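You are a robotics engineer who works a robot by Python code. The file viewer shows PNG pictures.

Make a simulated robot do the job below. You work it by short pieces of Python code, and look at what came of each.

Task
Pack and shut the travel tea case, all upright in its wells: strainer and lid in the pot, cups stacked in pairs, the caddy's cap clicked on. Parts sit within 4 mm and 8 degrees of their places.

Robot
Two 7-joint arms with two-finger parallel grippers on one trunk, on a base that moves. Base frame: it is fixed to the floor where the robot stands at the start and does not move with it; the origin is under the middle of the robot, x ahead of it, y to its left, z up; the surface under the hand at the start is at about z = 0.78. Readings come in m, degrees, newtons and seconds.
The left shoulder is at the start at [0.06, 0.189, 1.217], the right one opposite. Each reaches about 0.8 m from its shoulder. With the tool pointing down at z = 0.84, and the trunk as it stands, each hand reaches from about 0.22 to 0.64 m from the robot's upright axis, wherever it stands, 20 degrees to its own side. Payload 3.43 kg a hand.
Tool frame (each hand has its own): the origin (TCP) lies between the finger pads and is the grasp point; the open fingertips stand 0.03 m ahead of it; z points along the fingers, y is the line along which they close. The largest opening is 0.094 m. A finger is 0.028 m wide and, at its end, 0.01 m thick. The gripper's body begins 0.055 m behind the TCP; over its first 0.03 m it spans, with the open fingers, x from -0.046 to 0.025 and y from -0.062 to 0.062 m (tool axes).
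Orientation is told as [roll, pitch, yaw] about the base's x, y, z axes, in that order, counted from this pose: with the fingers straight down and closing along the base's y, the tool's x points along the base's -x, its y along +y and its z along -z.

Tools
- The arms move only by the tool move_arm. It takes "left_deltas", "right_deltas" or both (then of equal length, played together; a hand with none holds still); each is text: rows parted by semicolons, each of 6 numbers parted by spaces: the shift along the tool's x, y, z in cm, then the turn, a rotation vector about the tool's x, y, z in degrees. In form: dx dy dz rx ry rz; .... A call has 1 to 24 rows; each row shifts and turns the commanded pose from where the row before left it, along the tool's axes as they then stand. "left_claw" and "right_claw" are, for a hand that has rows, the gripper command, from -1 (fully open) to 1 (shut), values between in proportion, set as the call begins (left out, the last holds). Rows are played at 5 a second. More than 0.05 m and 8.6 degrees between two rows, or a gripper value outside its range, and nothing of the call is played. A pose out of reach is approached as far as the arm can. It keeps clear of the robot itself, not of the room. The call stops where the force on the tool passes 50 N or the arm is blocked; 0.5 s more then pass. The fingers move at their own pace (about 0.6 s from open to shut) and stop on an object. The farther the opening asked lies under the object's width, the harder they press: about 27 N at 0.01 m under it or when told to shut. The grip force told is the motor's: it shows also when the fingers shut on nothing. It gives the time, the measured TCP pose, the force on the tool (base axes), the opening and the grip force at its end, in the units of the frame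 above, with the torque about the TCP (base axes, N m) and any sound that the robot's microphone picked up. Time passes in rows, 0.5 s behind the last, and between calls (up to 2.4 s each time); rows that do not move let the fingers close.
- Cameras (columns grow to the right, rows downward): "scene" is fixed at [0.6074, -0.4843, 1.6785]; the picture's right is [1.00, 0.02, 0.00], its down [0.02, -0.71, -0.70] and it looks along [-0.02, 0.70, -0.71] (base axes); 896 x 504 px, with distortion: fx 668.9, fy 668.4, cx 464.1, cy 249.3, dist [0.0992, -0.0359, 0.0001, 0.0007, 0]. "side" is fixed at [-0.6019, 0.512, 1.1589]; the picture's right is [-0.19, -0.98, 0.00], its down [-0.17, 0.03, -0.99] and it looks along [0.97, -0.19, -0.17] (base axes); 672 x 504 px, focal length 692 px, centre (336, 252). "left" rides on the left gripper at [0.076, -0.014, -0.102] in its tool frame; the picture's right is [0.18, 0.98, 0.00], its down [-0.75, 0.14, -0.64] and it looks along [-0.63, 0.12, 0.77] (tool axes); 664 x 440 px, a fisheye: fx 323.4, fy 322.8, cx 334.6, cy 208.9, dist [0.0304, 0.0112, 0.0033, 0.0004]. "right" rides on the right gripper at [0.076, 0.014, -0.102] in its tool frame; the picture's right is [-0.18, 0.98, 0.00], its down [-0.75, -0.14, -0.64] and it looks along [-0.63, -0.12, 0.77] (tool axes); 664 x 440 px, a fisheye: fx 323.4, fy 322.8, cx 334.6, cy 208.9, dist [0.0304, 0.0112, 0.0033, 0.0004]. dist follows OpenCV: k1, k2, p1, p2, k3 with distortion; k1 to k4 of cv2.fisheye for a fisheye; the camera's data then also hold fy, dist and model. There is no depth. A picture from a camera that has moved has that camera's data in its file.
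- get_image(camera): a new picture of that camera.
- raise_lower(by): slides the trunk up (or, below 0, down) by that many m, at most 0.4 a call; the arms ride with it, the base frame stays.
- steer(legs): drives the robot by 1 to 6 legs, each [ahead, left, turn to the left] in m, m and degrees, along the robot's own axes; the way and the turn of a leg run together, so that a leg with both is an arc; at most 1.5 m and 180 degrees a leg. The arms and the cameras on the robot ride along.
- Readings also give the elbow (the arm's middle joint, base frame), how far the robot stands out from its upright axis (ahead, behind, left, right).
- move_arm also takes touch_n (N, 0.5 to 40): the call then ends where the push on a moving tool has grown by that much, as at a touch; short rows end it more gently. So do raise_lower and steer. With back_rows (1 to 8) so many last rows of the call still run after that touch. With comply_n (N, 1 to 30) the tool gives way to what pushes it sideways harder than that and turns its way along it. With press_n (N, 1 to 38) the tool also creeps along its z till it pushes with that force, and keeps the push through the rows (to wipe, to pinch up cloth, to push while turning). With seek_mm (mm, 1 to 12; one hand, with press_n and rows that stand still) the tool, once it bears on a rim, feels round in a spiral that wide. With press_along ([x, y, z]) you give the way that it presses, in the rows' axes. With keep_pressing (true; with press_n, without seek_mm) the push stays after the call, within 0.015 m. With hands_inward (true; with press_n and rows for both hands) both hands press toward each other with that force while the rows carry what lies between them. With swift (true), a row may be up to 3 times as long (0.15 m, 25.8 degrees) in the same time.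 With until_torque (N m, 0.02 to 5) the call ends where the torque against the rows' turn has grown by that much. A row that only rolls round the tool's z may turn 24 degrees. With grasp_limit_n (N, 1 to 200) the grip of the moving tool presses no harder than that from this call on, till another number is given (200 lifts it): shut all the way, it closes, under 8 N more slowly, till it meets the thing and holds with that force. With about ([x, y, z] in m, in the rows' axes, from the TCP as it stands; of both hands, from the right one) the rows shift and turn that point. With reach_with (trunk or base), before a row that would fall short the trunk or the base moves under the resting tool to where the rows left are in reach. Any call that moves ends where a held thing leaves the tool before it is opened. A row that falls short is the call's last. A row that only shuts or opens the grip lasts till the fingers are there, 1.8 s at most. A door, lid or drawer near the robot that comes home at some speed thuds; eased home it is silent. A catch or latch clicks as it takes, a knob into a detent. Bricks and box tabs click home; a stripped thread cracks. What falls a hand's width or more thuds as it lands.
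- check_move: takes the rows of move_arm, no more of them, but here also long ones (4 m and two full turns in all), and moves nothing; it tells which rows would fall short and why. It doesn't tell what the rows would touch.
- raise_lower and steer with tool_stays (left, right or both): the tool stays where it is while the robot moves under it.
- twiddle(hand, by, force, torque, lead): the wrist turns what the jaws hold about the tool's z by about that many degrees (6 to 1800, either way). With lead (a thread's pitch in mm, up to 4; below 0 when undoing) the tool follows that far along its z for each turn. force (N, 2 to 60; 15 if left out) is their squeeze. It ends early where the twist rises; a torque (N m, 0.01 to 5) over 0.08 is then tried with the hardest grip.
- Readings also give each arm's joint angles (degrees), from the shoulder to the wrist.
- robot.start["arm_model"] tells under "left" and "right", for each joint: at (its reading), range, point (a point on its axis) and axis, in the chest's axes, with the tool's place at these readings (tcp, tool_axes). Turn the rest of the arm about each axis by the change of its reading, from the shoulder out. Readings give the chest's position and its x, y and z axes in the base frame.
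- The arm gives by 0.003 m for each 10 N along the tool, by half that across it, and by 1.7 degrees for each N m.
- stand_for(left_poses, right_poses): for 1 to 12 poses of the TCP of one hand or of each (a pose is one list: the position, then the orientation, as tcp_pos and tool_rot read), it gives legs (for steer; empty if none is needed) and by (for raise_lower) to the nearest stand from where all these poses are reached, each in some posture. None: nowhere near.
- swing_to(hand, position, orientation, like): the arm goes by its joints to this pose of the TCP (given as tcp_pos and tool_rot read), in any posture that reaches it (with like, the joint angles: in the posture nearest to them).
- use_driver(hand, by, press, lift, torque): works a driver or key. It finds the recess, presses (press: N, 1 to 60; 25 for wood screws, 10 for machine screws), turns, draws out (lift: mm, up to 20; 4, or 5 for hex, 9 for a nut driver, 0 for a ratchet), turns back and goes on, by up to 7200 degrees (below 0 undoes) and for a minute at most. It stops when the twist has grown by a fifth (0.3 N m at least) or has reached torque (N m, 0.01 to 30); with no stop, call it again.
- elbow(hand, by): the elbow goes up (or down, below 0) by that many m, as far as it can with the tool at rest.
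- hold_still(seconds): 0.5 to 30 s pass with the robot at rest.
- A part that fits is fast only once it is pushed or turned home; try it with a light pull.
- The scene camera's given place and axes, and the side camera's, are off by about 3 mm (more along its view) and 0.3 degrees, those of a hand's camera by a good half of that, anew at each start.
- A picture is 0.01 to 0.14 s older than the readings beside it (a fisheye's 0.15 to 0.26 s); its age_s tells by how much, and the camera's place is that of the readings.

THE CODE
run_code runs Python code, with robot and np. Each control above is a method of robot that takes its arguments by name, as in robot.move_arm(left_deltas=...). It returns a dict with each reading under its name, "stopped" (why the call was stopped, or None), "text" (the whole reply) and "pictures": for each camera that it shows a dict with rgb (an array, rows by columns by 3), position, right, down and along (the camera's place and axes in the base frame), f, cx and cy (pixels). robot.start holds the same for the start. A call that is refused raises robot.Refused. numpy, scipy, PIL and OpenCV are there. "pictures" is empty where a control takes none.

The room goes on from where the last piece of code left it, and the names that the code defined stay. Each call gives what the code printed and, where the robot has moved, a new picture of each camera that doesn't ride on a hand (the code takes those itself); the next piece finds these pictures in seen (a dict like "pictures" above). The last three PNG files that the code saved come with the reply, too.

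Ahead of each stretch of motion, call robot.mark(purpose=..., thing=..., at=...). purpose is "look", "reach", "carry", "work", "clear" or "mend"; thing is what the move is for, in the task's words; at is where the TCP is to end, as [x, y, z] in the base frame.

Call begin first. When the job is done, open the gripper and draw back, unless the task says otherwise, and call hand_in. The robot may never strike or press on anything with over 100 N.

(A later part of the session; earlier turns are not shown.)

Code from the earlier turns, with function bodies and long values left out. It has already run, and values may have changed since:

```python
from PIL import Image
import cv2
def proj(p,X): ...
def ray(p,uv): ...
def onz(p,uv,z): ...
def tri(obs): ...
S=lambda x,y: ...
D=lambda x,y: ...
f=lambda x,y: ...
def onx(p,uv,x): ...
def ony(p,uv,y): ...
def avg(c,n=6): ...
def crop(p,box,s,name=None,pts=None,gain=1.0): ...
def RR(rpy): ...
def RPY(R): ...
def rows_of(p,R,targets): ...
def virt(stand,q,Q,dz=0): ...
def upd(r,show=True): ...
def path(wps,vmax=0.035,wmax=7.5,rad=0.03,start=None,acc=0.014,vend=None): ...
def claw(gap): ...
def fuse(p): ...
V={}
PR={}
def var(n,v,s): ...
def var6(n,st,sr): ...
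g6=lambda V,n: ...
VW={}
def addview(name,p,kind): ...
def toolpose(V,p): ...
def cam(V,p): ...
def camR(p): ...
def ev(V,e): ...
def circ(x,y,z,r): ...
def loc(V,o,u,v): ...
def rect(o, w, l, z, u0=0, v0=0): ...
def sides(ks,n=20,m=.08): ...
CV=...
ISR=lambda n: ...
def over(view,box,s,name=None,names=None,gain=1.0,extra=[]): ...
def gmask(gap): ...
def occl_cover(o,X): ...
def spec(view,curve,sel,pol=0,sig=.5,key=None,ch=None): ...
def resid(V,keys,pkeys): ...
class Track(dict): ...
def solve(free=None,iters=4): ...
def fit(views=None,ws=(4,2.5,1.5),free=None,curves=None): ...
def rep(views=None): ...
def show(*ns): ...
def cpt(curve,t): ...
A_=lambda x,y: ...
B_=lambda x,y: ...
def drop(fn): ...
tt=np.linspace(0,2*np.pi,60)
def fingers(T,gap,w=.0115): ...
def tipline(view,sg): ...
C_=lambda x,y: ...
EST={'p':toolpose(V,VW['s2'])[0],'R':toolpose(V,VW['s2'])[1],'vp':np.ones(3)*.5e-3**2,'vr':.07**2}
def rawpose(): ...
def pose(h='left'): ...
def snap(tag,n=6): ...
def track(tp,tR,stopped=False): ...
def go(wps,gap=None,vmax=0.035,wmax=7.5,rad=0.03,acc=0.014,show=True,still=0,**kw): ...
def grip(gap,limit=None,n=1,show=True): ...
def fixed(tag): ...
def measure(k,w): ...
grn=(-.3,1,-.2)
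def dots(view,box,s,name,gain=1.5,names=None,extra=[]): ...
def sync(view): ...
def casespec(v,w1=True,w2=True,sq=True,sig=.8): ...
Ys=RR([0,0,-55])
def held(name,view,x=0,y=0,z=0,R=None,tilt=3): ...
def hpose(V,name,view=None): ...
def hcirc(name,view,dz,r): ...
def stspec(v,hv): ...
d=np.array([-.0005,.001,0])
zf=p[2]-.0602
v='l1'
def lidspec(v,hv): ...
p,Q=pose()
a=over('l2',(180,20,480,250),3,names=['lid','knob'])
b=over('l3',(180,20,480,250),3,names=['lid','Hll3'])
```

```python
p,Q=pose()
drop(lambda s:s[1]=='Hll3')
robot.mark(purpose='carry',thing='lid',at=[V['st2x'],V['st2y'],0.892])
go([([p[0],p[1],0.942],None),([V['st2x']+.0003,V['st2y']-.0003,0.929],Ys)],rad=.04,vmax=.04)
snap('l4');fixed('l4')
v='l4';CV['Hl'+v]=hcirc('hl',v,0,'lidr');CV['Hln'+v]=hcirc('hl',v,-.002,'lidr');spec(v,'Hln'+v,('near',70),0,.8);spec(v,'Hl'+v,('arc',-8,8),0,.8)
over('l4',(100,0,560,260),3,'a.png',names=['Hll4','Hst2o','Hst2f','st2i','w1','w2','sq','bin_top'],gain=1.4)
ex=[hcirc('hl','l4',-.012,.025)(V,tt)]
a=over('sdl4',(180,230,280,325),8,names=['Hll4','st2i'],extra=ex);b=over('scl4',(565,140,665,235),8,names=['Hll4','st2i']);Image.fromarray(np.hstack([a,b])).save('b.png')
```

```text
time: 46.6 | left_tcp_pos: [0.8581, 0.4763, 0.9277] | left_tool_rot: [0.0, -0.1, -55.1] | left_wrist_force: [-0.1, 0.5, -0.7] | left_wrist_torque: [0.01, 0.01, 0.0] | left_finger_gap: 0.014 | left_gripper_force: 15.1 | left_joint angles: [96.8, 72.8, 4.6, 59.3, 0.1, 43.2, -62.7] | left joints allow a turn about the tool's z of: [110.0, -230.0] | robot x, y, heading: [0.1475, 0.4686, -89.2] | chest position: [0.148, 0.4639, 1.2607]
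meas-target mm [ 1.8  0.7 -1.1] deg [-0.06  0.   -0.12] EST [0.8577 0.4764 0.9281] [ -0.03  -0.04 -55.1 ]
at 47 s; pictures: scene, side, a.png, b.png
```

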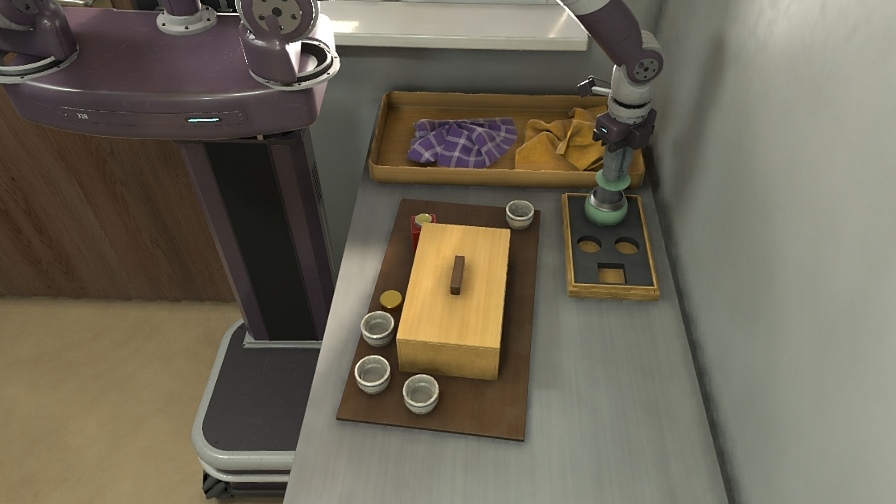

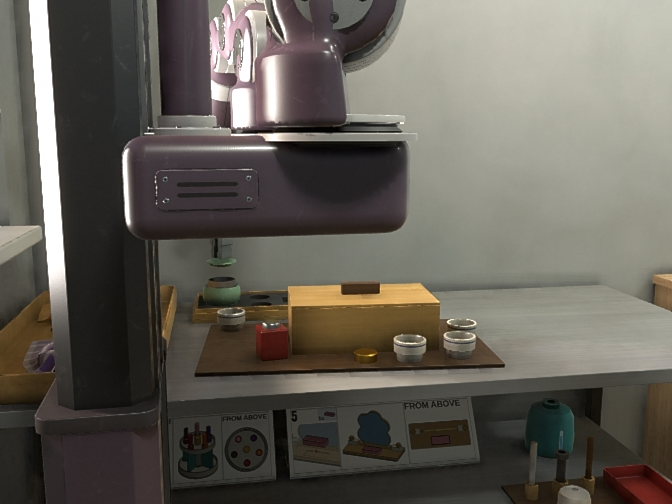

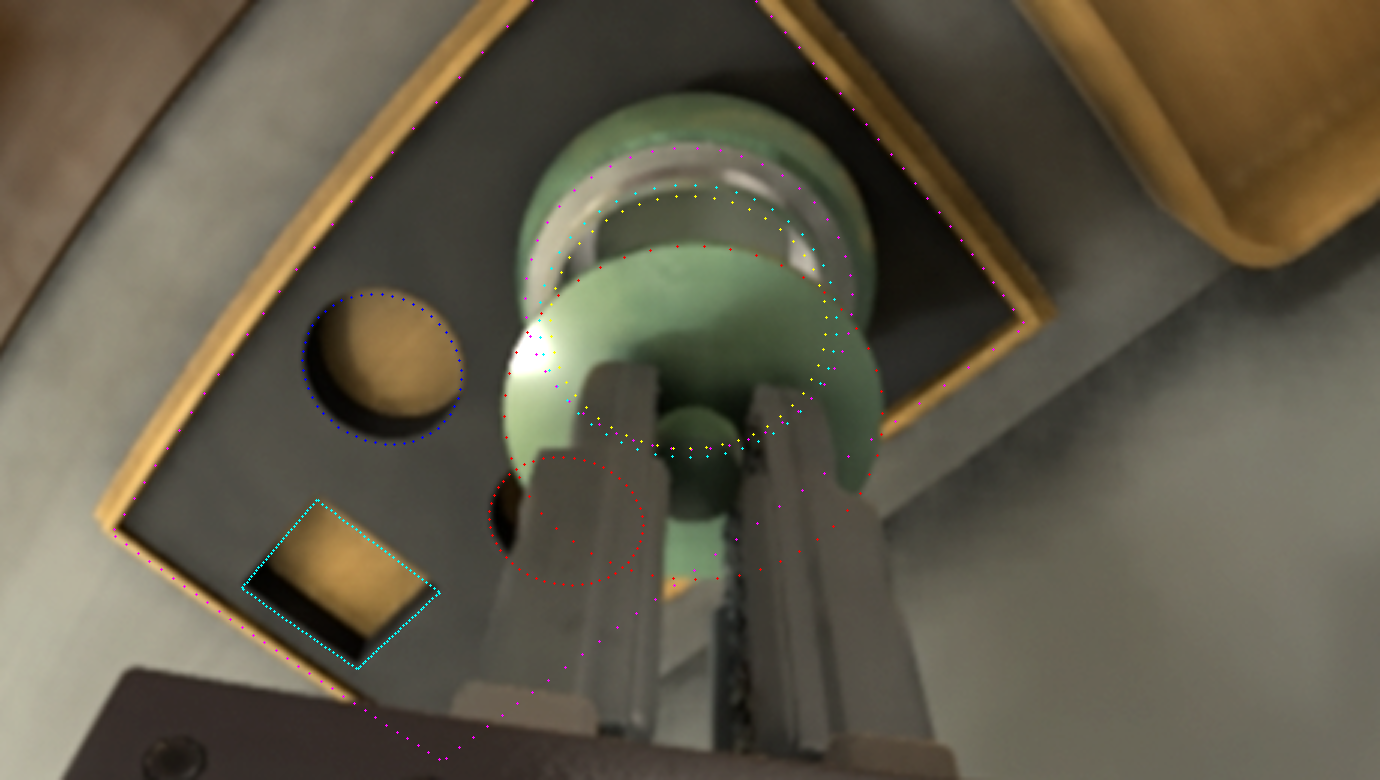

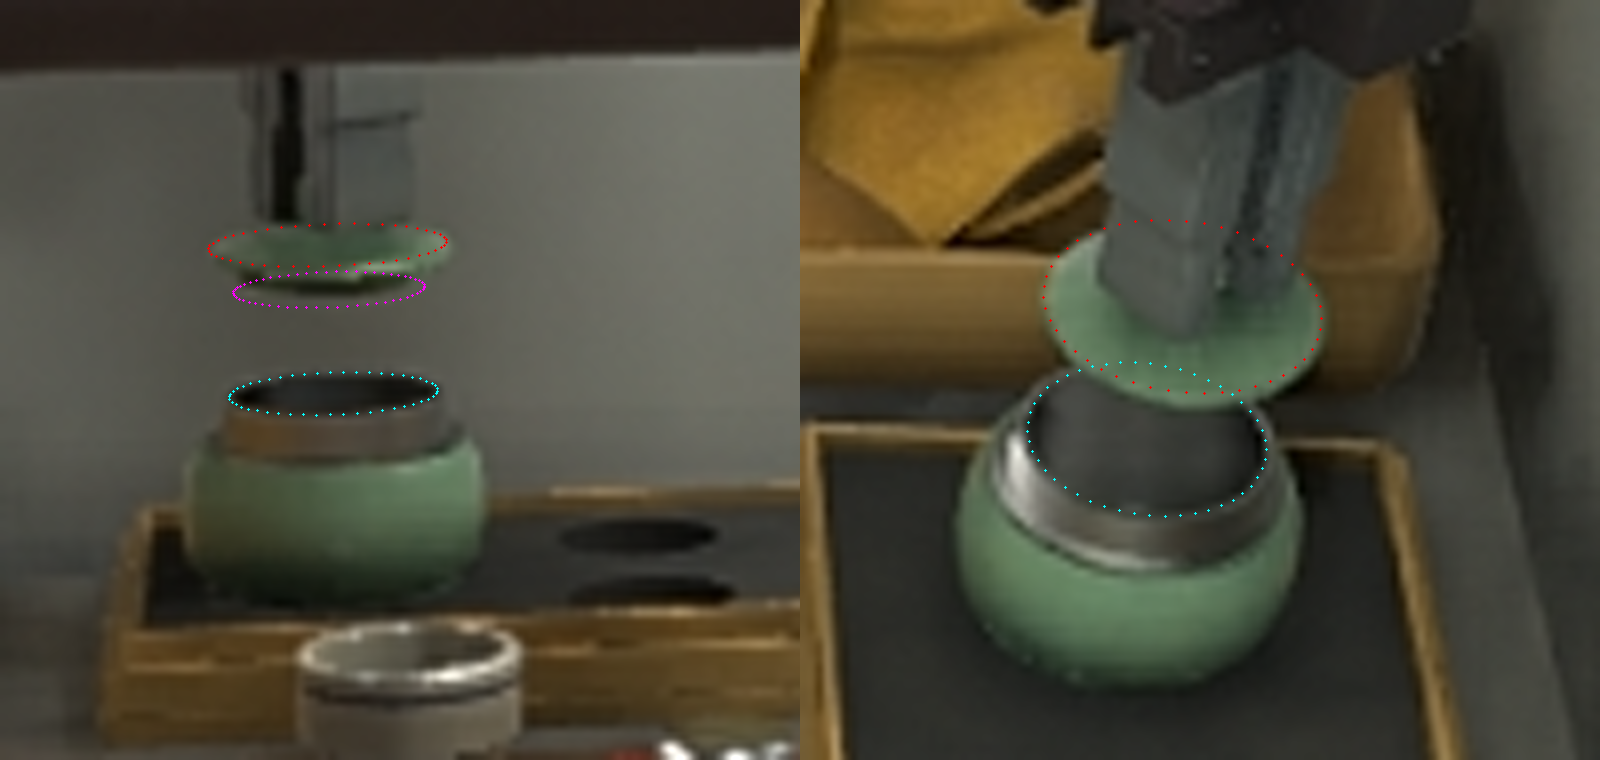

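```python
v='l4'
spec(v,'Hst2f',('near',70),1,.8,ch=(-1,2,-1));spec(v,'w1',('far',80),1,.8);spec(v,'w1',('t',1.1,2.3,8),-1,.8);spec(v,'sq',('s',[0,3],8),1,.8);spec(v,'sq',('s',[1],8),-1,.8)
spec('scl4','Hlnl4',('near',100),-1,.6,ch=(-1,2,-1))
fit(views=[v,'scl4'],ws=(3,2,1.5)); rep([v,'scl4']); show('m_','hl4_','hlx','hly','hlz','hlra','hlpa','st2x','st2y','st2z')
sync(v); o,Ro=hpose(V,'hl'); p,Q=pose(); print(o,Ro[:,2])
d=np.array([V['st2x']-o[0],V['st2y']-o[1],0]); zf=p[2]-(o[2]-.0035-V['st2z']); print('d',d,'expected',zf)
assert np.abs(d).max()<.003
r=go([(p+d+[0,0,-.015],None),([*(p+d)[:2],zf-.003],None)],vmax=.005,acc=.002,touch_n=3)
snap('l5');fixed('l5')
a=crop(VW['sdl5'],(180,230,280,325),8);b=crop(VW['scl5'],(565,140,665,235),8);Image.fromarray(np.hstack([a,b])).save('b.png')
crop(VW['l5'],(100,0,560,260),3,'a.png',gain=1.4);
```

```text
l4/Hlnl4 n10 m-0.07 s0.28; l4/Hll4 n2 m-0.04 s0.33; l4/Hst2f n11 m-0.02 s0.24; l4/w1 n13 m0.04 s0.07; l4/w1 n8 m-0.09 s0.05; l4/sq n16 m0.04 s0.17; l4/sq n8 m0.06 s0.10; scl4/Hlnl4 n16 m-0.07 s0.19
m_[-1.22  1.89 -0.74 -0.16 -0.07 -0.01] hl4_[ 0.35 -0.84  0.26 -0.05 -0.03  0.04] hlx=-0.2(0.4) hly=-0.0(0.2) hlz=36.9(0.9) hlra=-1.8(1.5) hlpa=2.2(1.1) st2x=856.0(0.4) st2y=476.3(0.3) st2z=850.8(0.7)
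[0.8581 0.4754 0.8915] [-0.0045 -0.0467  0.9989]
d [-0.0022  0.0009  0.    ] expected 0.8911859645771175
time: 49.3 | left_tcp_pos: [0.855, 0.4774, 0.8915] | left_tool_rot: [0.1, -0.1, -55.1] | left_wrist_force: [0.0, -0.9, -0.6] | left_wrist_torque: [0.01, -0.02, 0.0] | left_finger_gap: 0.014 | left_gripper_force: 15.4 | left_joint angles: [97.0, 78.2, 4.9, 55.4, 0.1, 41.4, -62.9] | left joints allow a turn about the tool's z of: [110.0, -230.0] | robot x, y, heading: [0.1475, 0.4686, -89.2] | chest position: [0.1479, 0.464, 1.2607] | stopped in row 11 (left hand): the force on the tool changed by as much as was asked; the commanded pose now lies on the row's line, as far along as the tool got
STOPPED stopped in row 11 (left hand): the force on the tool changed by as much as was asked; the commanded pose now lies on the row's line, as far along as the tool got
meas-target mm [-1.8  1.   3.1] deg [ 0.08 -0.07 -0.08] EST [0.8542 0.4773 0.8913] [  0.04  -0.08 -55.11]
at 49 s; pictures: scene, side, b.png, a.png
```

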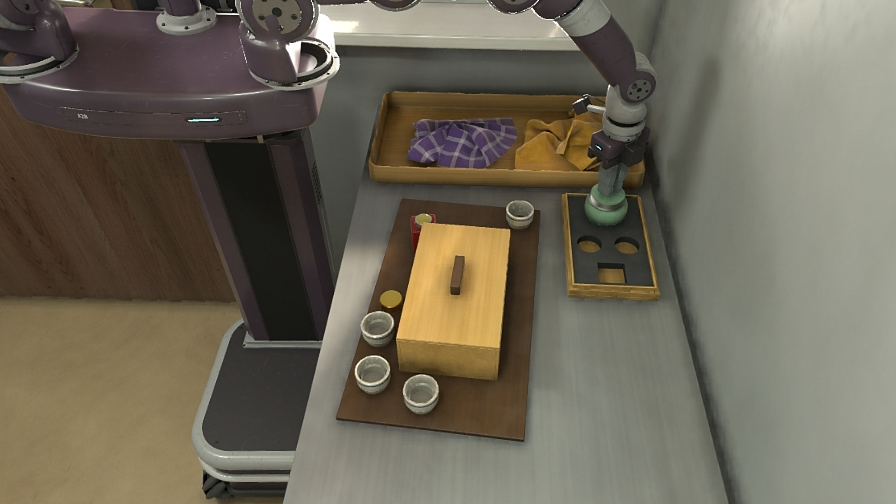

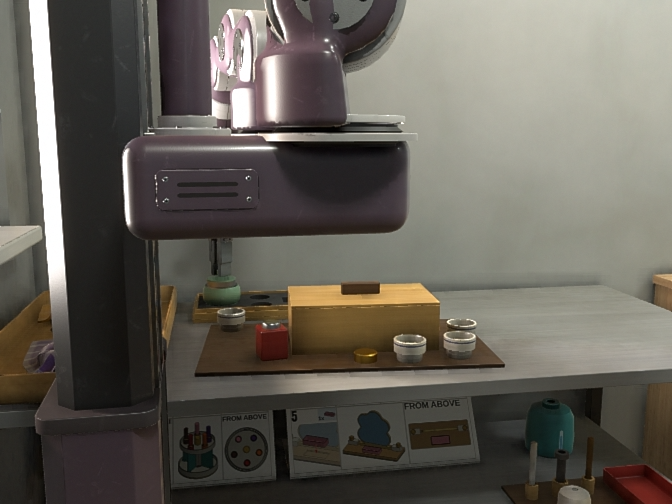

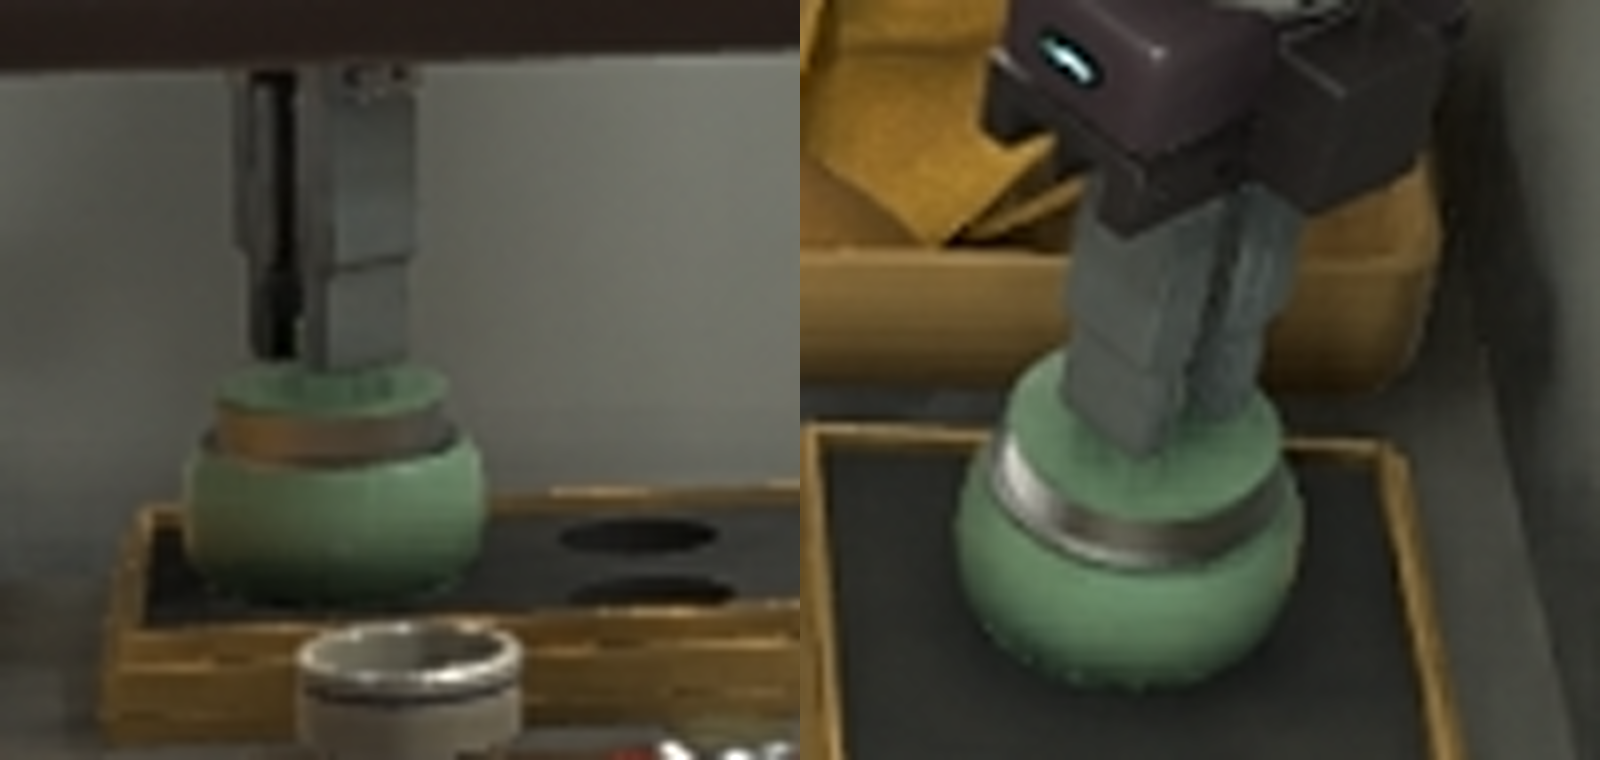

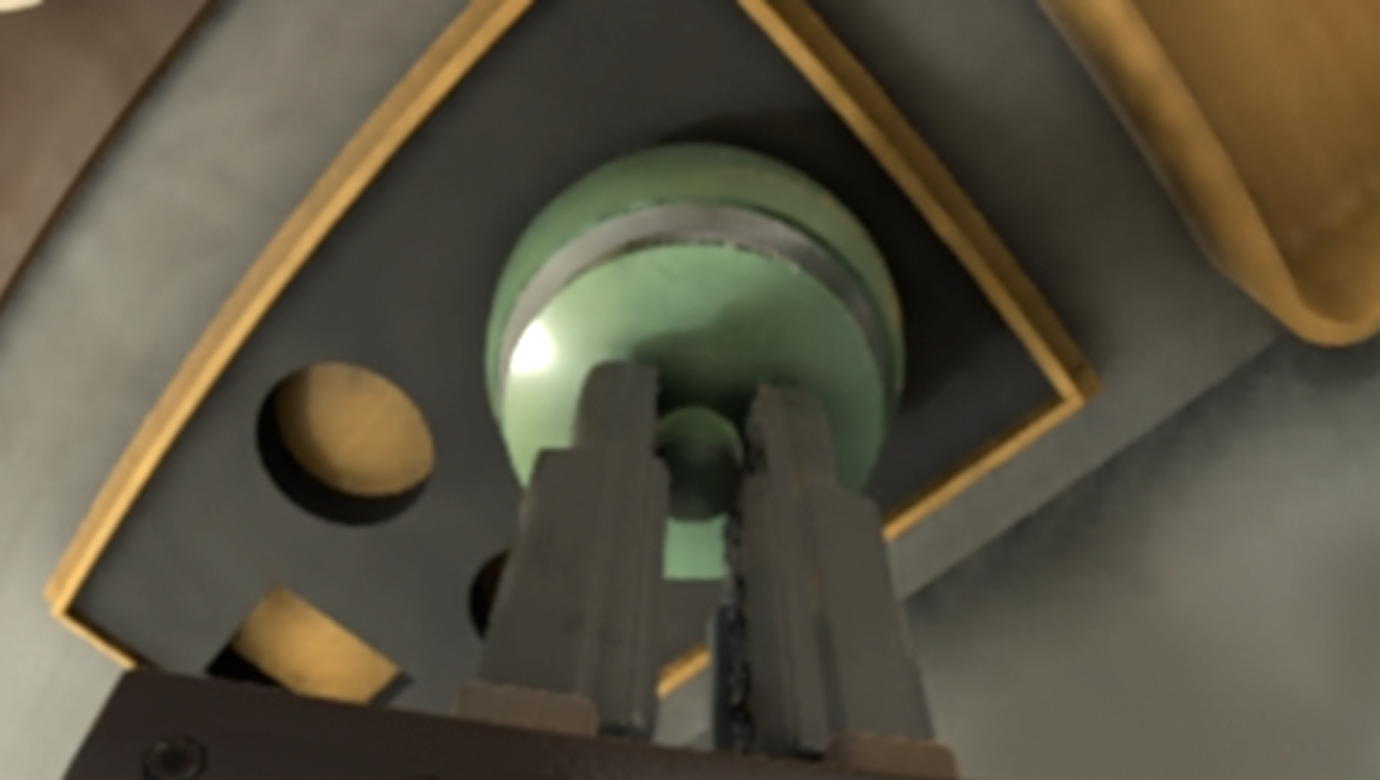

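```python
p,Q=pose()
robot.mark(purpose='clear',thing='lid',at=[p[0],p[1],0.92])
grip(0.072)
snap('l6')
def cuptcp(x,y,top,Q): return np.array([x,y,top-.007])-.023*Q[:,2]
QD=RR([0,-5,-38]); g=cuptcp(V['Dx'],V['Dy'],V['cupz']+.001,QD)
robot.mark(purpose='reach',thing='cup',at=list(g))
go([([p[0],p[1],0.928],None),([g[0],g[1],0.90],QD),(g,None)],rad=.03)
snap('d1');fixed('d1')
over('d1',(100,0,560,260),3,'a.png',gain=1.2)
a=crop(VW['sdd1'],(180,250,280,325),8);b=crop(VW['scd1'],(565,160,665,235),8);Image.fromarray(np.hstack([a,b])).save('b.png')
```

```text
time: 50.1 | left_tcp_pos: [0.8547, 0.4771, 0.8911] | left_tool_rot: [0.0, 0.0, -55.1] | left_wrist_force: [-1.2, -0.5, 0.3] | left_mean force: [0.4, -0.09, -0.2] | left_wrist_torque: [-0.01, -0.03, -0.01] | left_finger_gap: 0.0723 | left_gripper_force: 0.0 | left_joint angles: [96.9, 78.3, 4.9, 55.3, -0.1, 41.5, -62.7] | left joints allow a turn about the tool's z of: [110.0, -230.0] | robot x, y, heading: [0.1475, 0.4686, -89.2] | chest position: [0.1478, 0.464, 1.2607]
meas-target mm [-0.4 -0.1 -0.4] deg [ 0.07  0.11 -0.02] EST [0.854  0.4772 0.8911] [  0.02  -0.03 -55.12]
time: 52.6 | left_tcp_pos: [0.6918, 0.4661, 0.8382] | left_tool_rot: [-0.1, -5.0, -38.0] | left_wrist_force: [0.8, 0.8, -0.1] | left_wrist_torque: [-0.01, 0.02, -0.03] | left_finger_gap: 0.0723 | left_gripper_force: 0.0 | left_joint angles: [100.8, 50.8, 46.4, 74.8, 39.2, 6.1, -88.6] | left joints allow a turn about the tool's z of: [110.0, -360.0] | robot x, y, heading: [0.1475, 0.4686, -89.2] | chest position: [0.1466, 0.4654, 1.2603]
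meas-target mm [0.3 1.  0.1] deg [-0.05  0.04 -0.09] EST [0.6919 0.4659 0.8384] [ -0.03  -5.   -38.04]
at 53 s; pictures: scene, side, a.png, b.png
```

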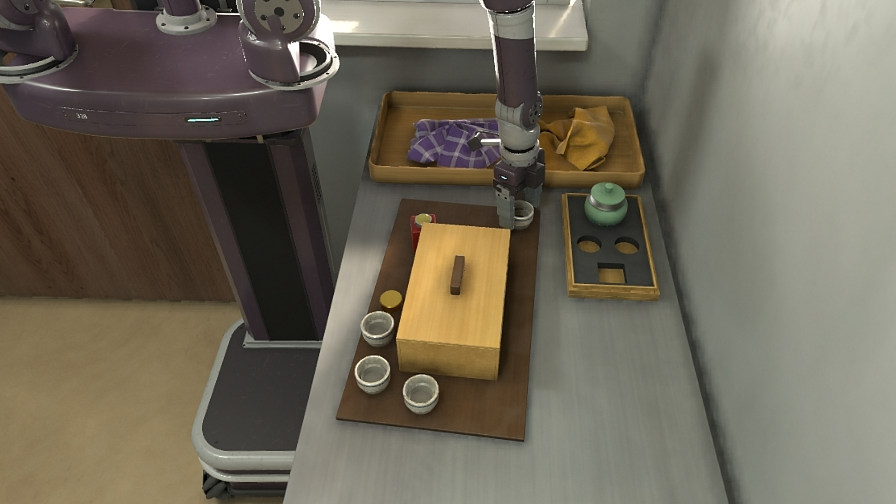

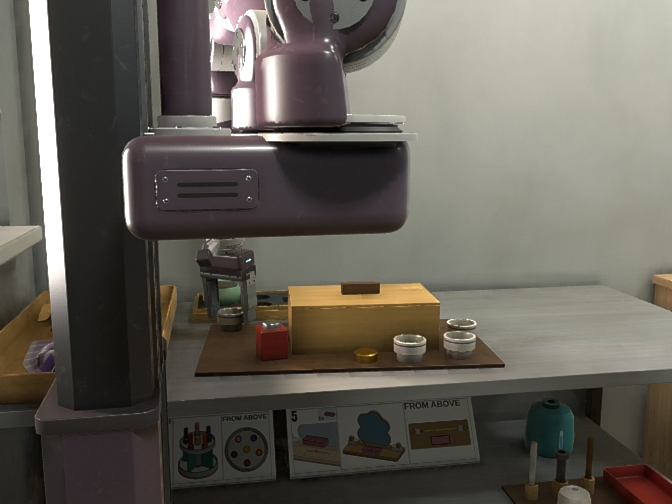

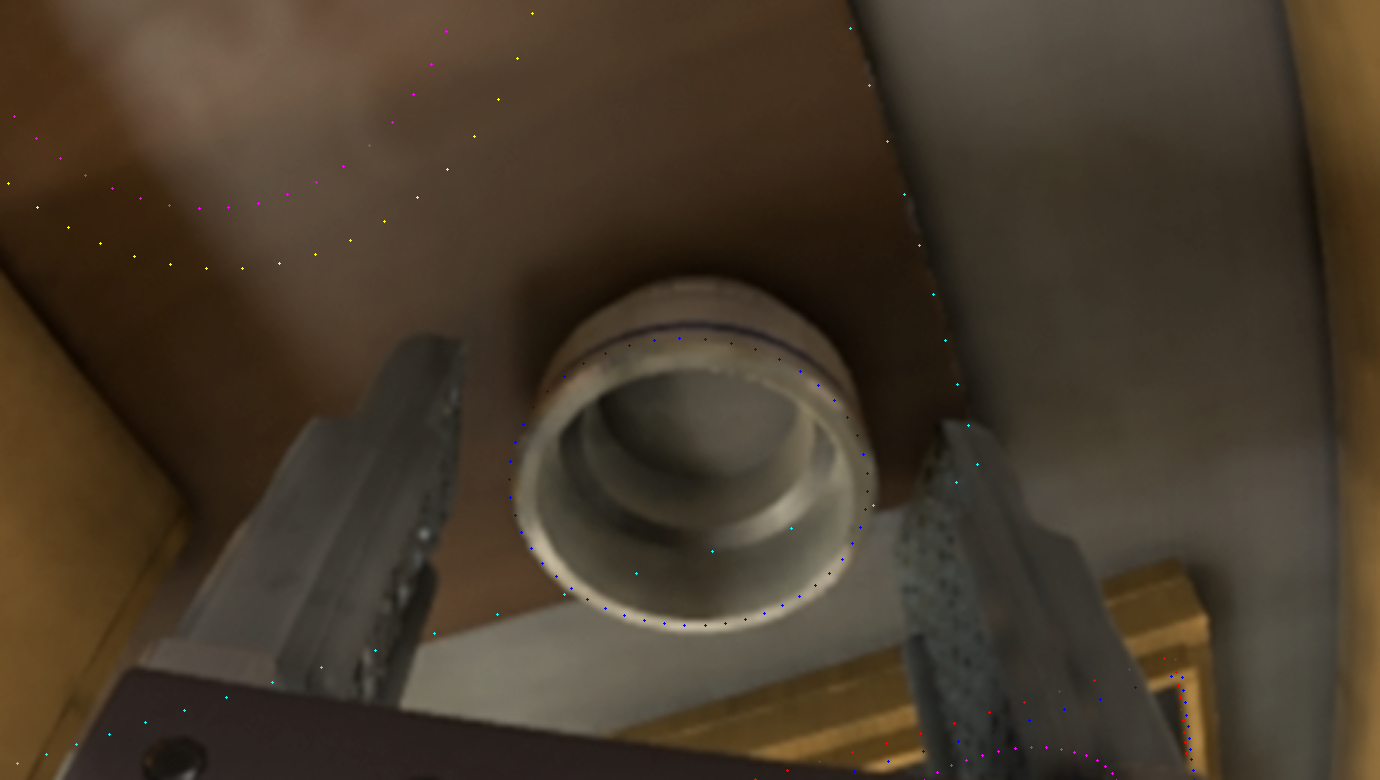

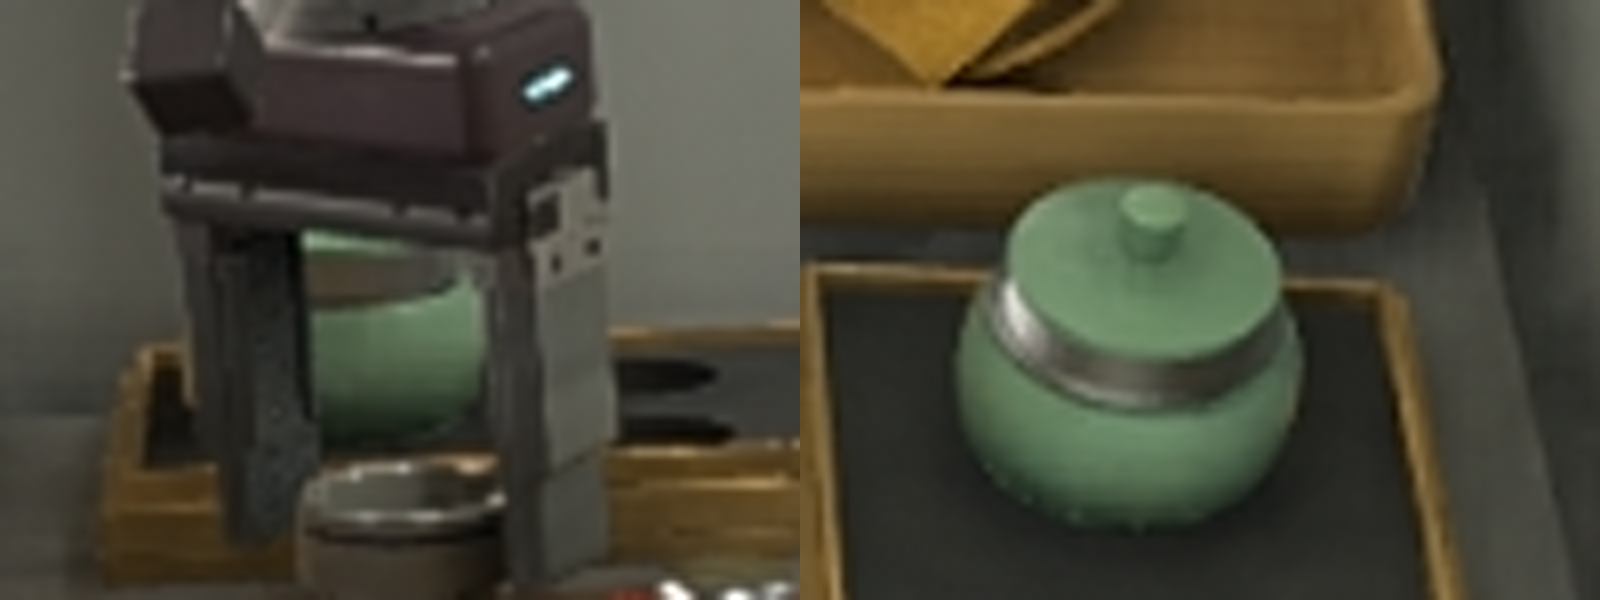

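```python
var('cupsz',-.019,.003);var('cupri',.0225,.002)
CV['cupDs']=circ('Dx','Dy',lambda V:V['cupz']+V['cupsz'],'cupr')
spec('d1','cupD',('far',95),-1,.8);spec('d1','cupDs',('arc',115,150),-1,.8);spec('d1','cupDs',('arc',210,245),-1,.8);spec('d1','mat',('t',.75,.83,6),1,1)
fit(views=['d1'],ws=(4,2.5,1.5)); rep(['d1']); show('hd1_','Dx','Dy','cupz','cupr','cupsz','mtz'); sync('d1')
grip(0,limit=15)
snap('d2')
def cupheld(name,view,cx,cy):
    p,Q=pose(); o=Q.T@(np.array([cx,cy,V['cupz']])-p); held(name,view,*o,tilt=1.0); var(name+'z',o[2],.001)
def cupspec(name,v):
    CV['Hc'+v]=hcirc(name,v,0,'cupr');CV['Hcs'+v]=hcirc(name,v,'cupsz','cupr')
    spec(v,'Hc'+v,('far',48),-1,.8);spec(v,'Hcs'+v,('arc',120,156),-1,.8);spec(v,'Hcs'+v,('arc',204,240),-1,.8)
cupheld('hD','d2',V['Dx'],V['Dy']);cupspec('hD','d2')
fit(views=['d2'],ws=(6,3,1.5)); rep(['d2']); show('hDx','hDy','hDz','hDra','hDpa')
dots('d2',(200,40,460,250),4,'b.png')
p,Q=pose(); o,_=hpose(V,'hD'); tgt=np.array([V['w2x'],V['w2y'],0])+(p-o)*[1,1,0]
assert abs(V['hDx'])<.005
robot.mark(purpose='carry',thing='cup',at=[tgt[0],tgt[1],p[2]])
go([([p[0],p[1],0.895],None),([0.79,0.385,0.895],None),([tgt[0],tgt[1],0.888],None)],rad=.035,vmax=.03)
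snap('d3');fixed('d3');cupspec('hD','d3')
over('d3',(100,0,560,260),3,'a.png',names=['Hcd3','Hcsd3','w1','w2','sq','bin_top'],gain=1.4);
```

```text
d1/cupD n15 m0.07 s0.35; d1/cupDs n3 m-0.23 s0.13; d1/cupDs n3 m0.28 s0.23; d1/mat n5 m-0.67 s0.10
hd1_[-1.03 -0.21 -0.49  0.02  0.03 -0.02] Dx=693.5(0.4) Dy=464.3(0.3) cupz=821.5(0.7) cupr=26.3(0.1) cupsz=-19.0(0.9) mtz=784.2(0.8)
time: 53.7 | left_tcp_pos: [0.6922, 0.4666, 0.8384] | left_tool_rot: [0.0, -4.8, -38.2] | left_wrist_force: [0.0, 0.1, -0.7] | left_mean force: [0.01, 0.15, -0.29] | left_wrist_torque: [-0.02, -0.02, 0.01] | left_finger_gap: 0.0508 | left_gripper_force: 9.7 | left_joint angles: [100.8, 51.4, 45.2, 75.7, 38.5, 5.9, -87.9] | left joints allow a turn about the tool's z of: [110.0, -360.0] | robot x, y, heading: [0.1475, 0.4686, -89.2] | chest position: [0.1468, 0.4654, 1.2603]
meas-target mm [1.  0.8 0.7] deg [ 0.12  0.14 -0.11] EST [0.6912 0.4659 0.8382] [ -0.03  -4.9  -38.11]
d2/Hcd2 n8 m0.01 s0.17; d2/Hcsd2 n3 m0.08 s0.24; d2/Hcsd2 n3 m0.40 s0.45
hDx=-1.0(0.6) hDy=0.2(0.4) hDz=17.1(0.7) hDra=0.1(0.9) hDpa=-0.2(0.9)
time: 56.5 | left_tcp_pos: [0.8889, 0.3957, 0.8895] | left_tool_rot: [-0.3, -5.0, -37.9] | left_wrist_force: [-0.1, -0.2, -0.3] | left_wrist_torque: [-0.01, 0.02, 0.0] | left_finger_gap: 0.0508 | left_gripper_force: 13.2 | left_joint angles: [89.3, 83.9, -0.3, 50.9, 5.0, 41.8, -41.7] | left joints allow a turn about the tool's z of: [130.0, -210.0] | robot x, y, heading: [0.1475, 0.4686, -89.2] | chest position: [0.1485, 0.4642, 1.2593]
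meas-target mm [2.8 0.1 0.9] deg [-0.24  0.16  0.13] EST [0.8883 0.3956 0.8885] [ -0.19  -4.91 -38.02]
at 56 s; pictures: scene, side, b.png, a.png
```

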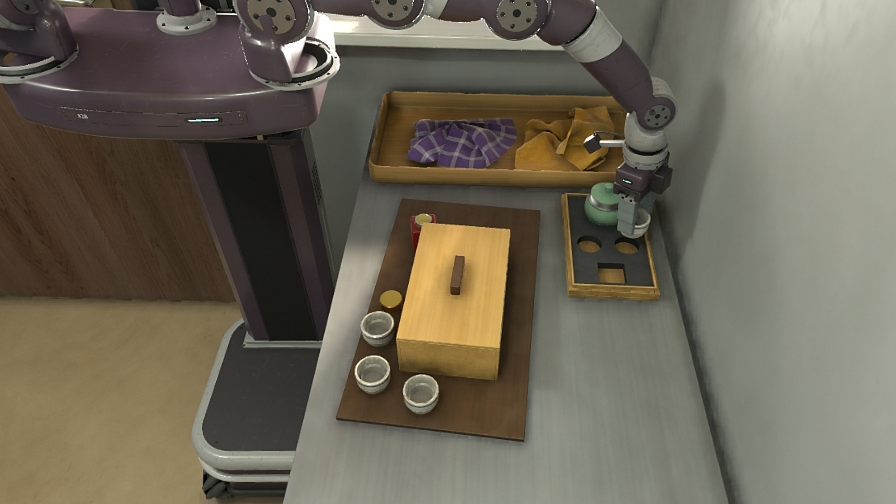

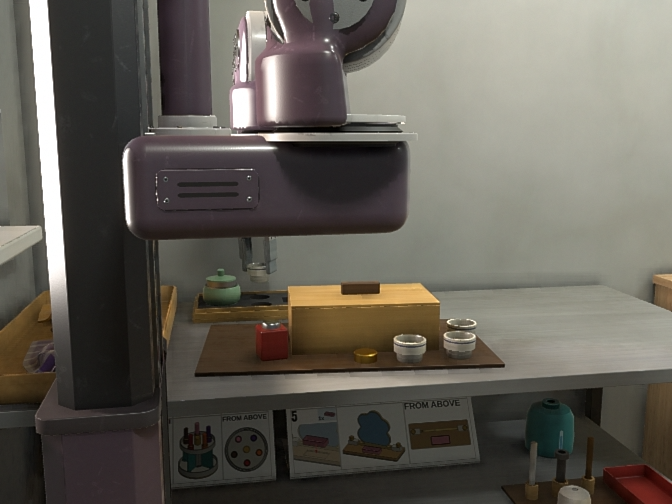

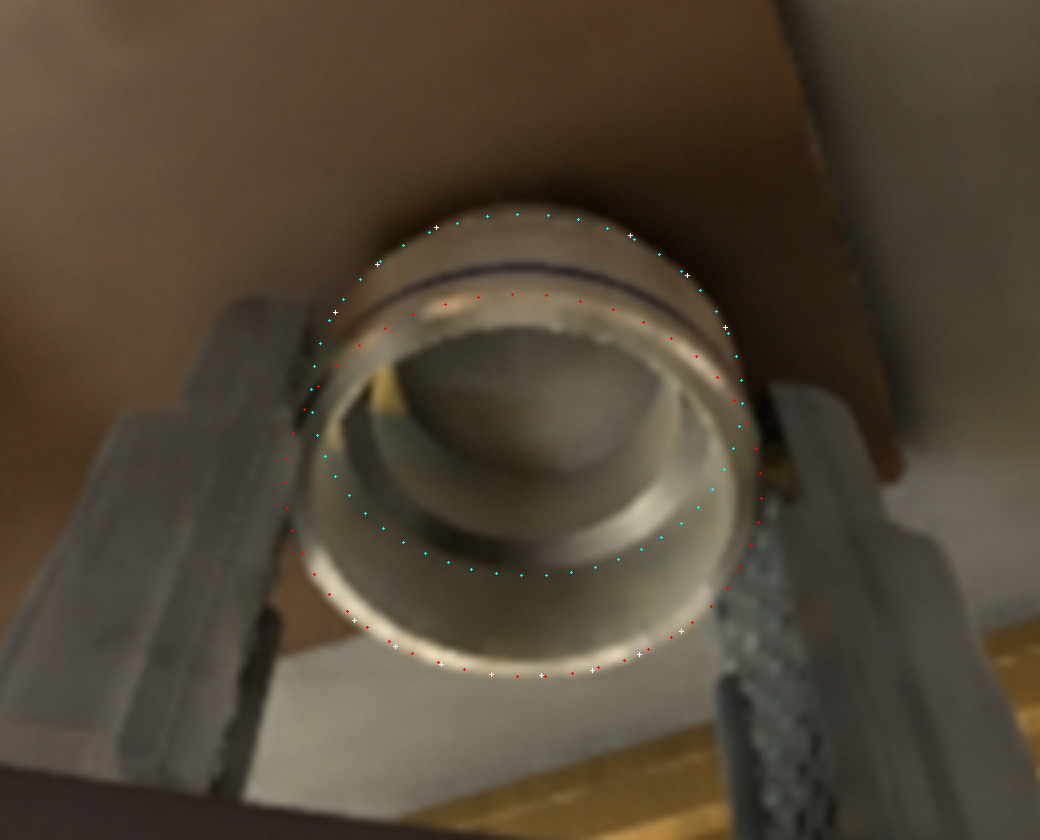

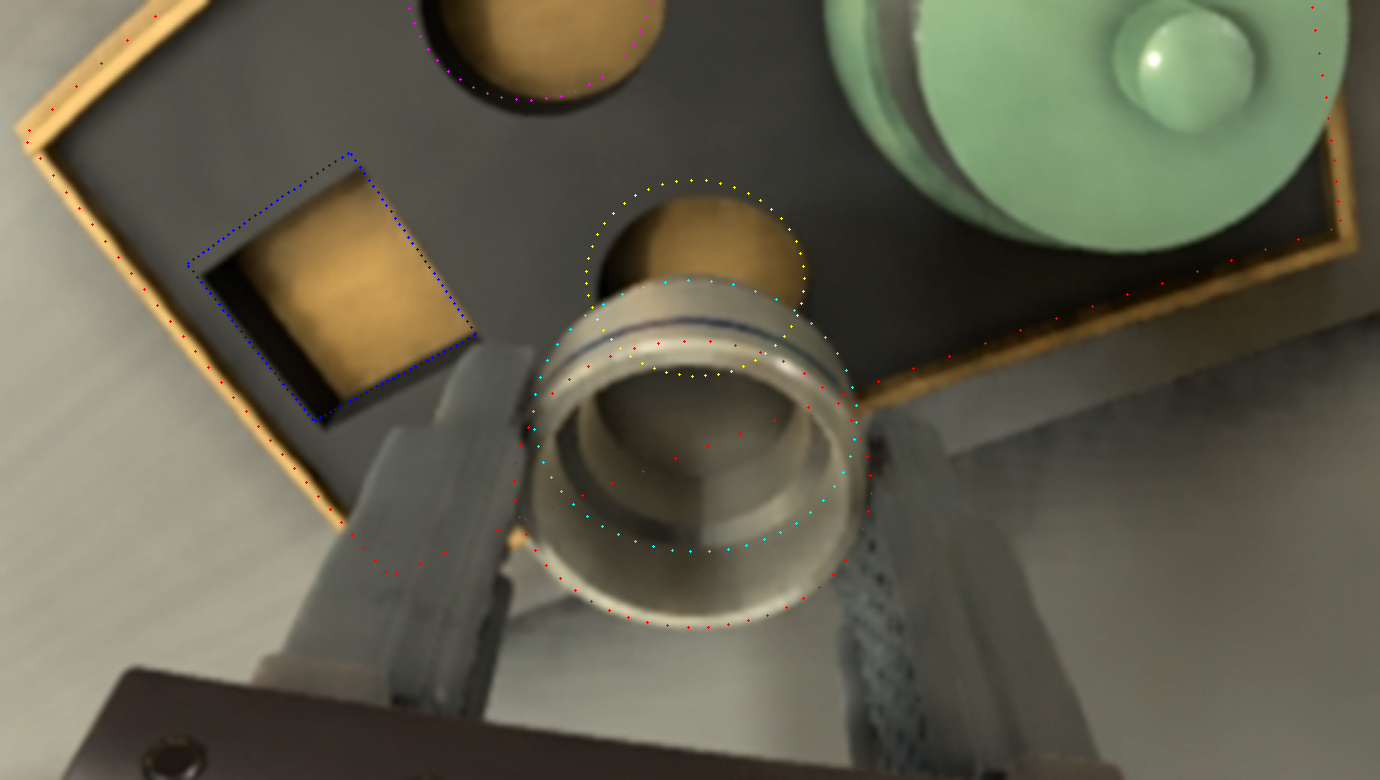

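```python
def loosen(v,st=.002,sr=.15):
    for i in range(6): PR['h'+v+'_'+str(i)]=(0,st if i<3 else np.radians(sr))
def shift(va,vb,box):
    a=VW[va]['rgbf'][box[1]:box[3],box[0]:box[2]].mean(-1).astype(np.float32);b=VW[vb]['rgbf'][box[1]:box[3],box[0]:box[2]].mean(-1).astype(np.float32)
    cc,M=cv2.findTransformECC(a,b,np.eye(2,3,dtype=np.float32),cv2.MOTION_TRANSLATION,(3,100,1e-6),None,1); return round(cc,3),M[:,2]
print('case shift px',shift('sc0','scd3',(560,258,665,303)))
v='d3';loosen(v)
spec(v,'w2',('near',70),1,.8,ch=(-1,0,1));spec(v,'w1',('t',3.9,5.6,10),1,.8);spec(v,'sq',('s',[0,3],8),1,.8);spec(v,'sq',('s',[1],8),-1,.8);spec(v,'sq',('t',2.1,2.5,6),-1,.8)
V['hd3_0']=-.0025
spec('scd3','Hcd3',('t',0.1,0.9,6),-1,.6)
fit(views=[v,'scd3'],ws=(5,3,1.5)); rep([v,'scd3']); show('m_','hd3_','hDx','hDy','hDz','hDra','hDpa','w2x','w2y','fz','flz')
sync(v); o,Ro=hpose(V,'hD'); p,Q=pose(); print(o,Ro[:,2],p)
ex=[hcirc('hD',v,-.037,.021)(V,tt)]
a=over('sdd3',(210,230,310,325),8,names=['Hcd3','Hcsd3','w2'],extra=ex);b=over('scd3',(575,180,675,275),8,names=['Hcd3','Hcsd3','w2'],extra=ex);Image.fromarray(np.hstack([a,b])).save('b.png')
dots(v,(100,0,560,260),3,'a.png');
```

```text
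case shift px (0.948, array([-0.1351, -0.0631], dtype=float32))
d3/Hcd3 n8 m0.08 s0.28; d3/Hcsd3 n3 m0.60 s0.14; d3/Hcsd3 n3 m0.23 s0.63; d3/w2 n9 m-0.01 s0.35; d3/w1 n8 m0.09 s0.06; d3/sq n13 m-0.19 s0.11; d3/sq n8 m0.02 s0.11; scd3/Hcd3 n5 m-0.42 s0.20
m_[-1.18  1.86 -0.93 -0.16 -0.07  0.  ] hd3_[-4.05  0.28  1.56  0.05  0.07 -0.02] hDx=-1.1(0.5) hDy=0.0(0.3) hDz=17.0(0.7) hDra=-0.2(0.9) hDpa=0.0(0.9) w2x=887.7(0.4) w2y=394.1(0.3) fz=800.8(0.6) flz=785.9(0.7)
[0.8862 0.3943 0.8732] [ 0.0009 -0.0009  1.    ] [0.8842 0.3959 0.89  ]
at 56 s; pictures: b.png, a.png
```

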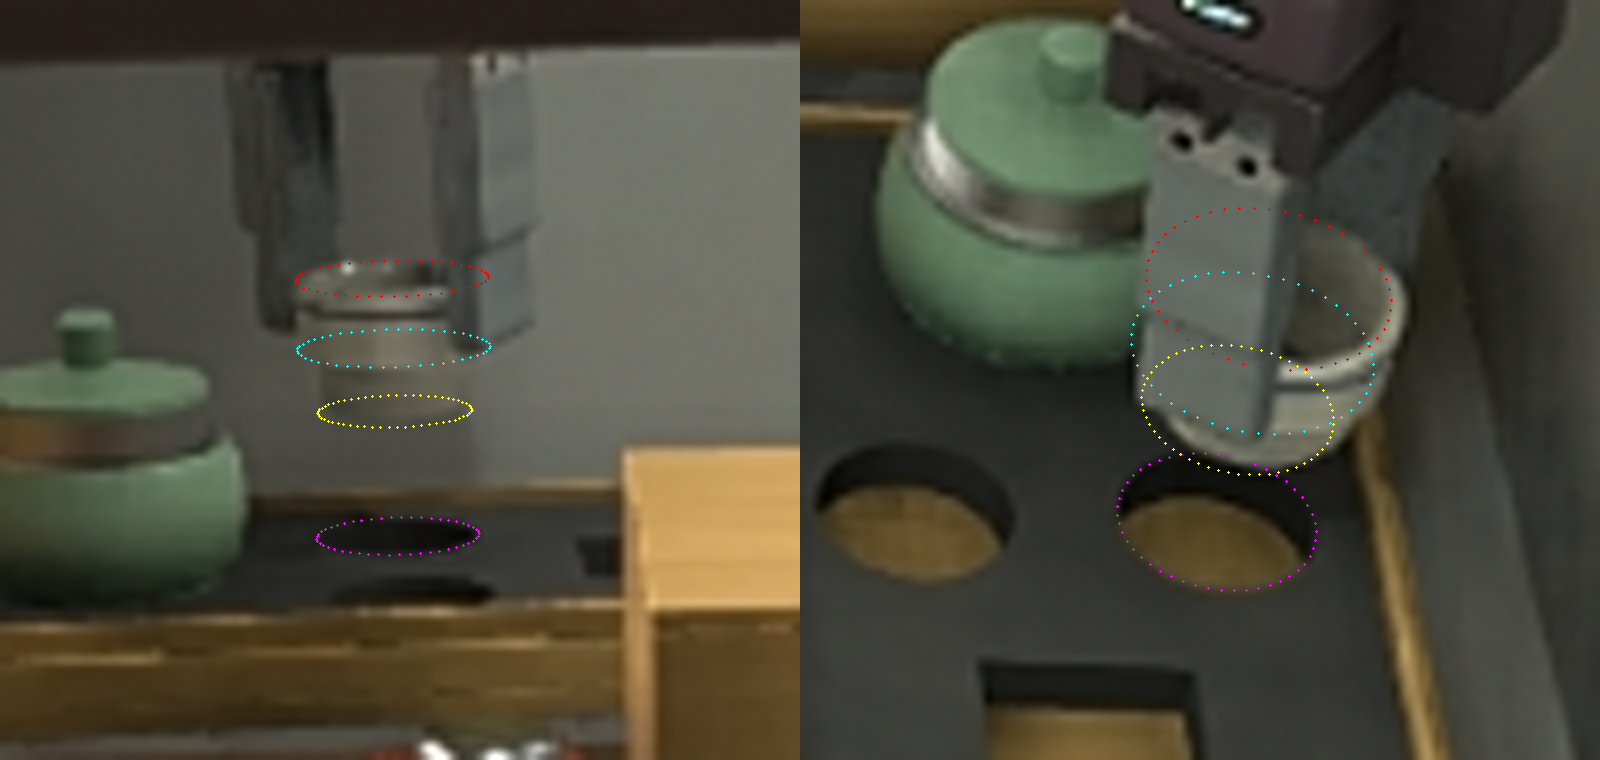

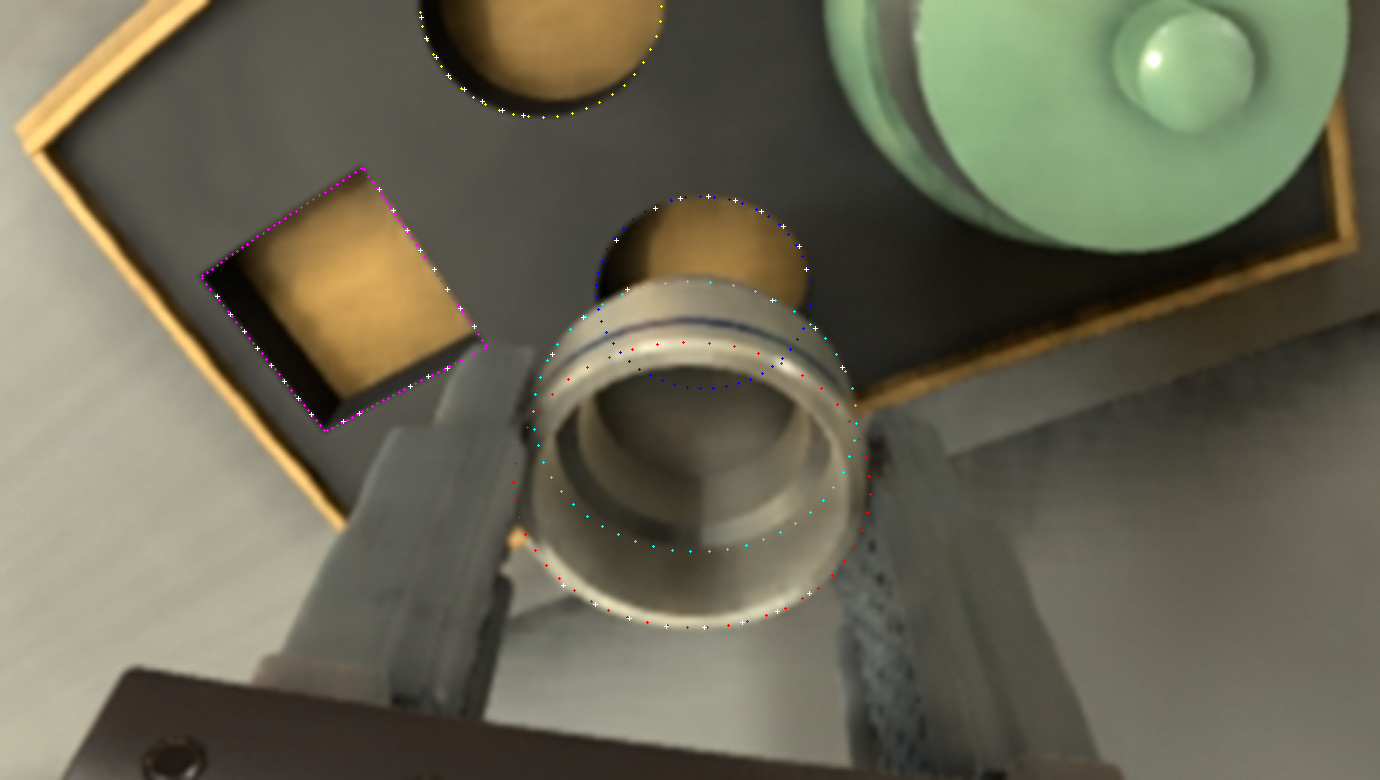

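```python
drop(lambda s:s[0] in('d3','scd3'))
q=robot.get_image(camera='left')['pictures']['left']; print(q['position'],VW['d3']['position'],q['age_s'],VW['d3']['age_s'])
EST['p'],EST['R']=VW['d3']['T']
snap('d4');fixed('d4')
print('hand',shift('d3','d4',(150,30,270,150)),'scene',shift('scd3','scd4',(615,190,660,238)))
```

```text
[0.8133 0.4365 0.9839] [0.8133 0.4365 0.9839] 0.191 0.191
hand (1.0, array([-0.0035, -0.0067], dtype=float32)) scene (1.0, array([-0.0014,  0.0029], dtype=float32))
at 56 s; pictures: none, as the robot has not moved
```

```python
def settle(s=.5):
    upd(robot.hold_still(seconds=s)); track(*pose())
settle()
snap('d5');fixed('d5')
print('hand',shift('d3','d5',(150,30,270,150)),'scene',shift('scd3','scd5',(615,190,660,238)))
```

```text
time: 57.0 | left_tcp_pos: [0.8886, 0.3957, 0.8893] | left_tool_rot: [-0.2, -5.0, -37.9] | left_wrist_force: [0.4, -0.2, 0.8] | left_mean force: [0.3, -0.44, -0.6] | left_wrist_torque: [0.03, 0.0, 0.0] | left_finger_gap: 0.0508 | left_gripper_force: 13.3 | left_joint angles: [89.3, 83.8, -0.2, 51.1, 5.0, 41.6, -41.7] | robot x, y, heading: [0.1475, 0.4686, -89.2] | chest position: [0.1485, 0.4642, 1.2593]
meas-target mm [-0.2  0.   0.2] deg [-0.07  0.02  0.07] EST [0.8882 0.3956 0.8886] [ -0.21  -4.93 -37.99]
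hand (0.988, array([-2.8287, -3.4172], dtype=float32)) scene (0.99, array([-0.0668,  0.1876], dtype=float32))
at 57 s; pictures: scene, side
```

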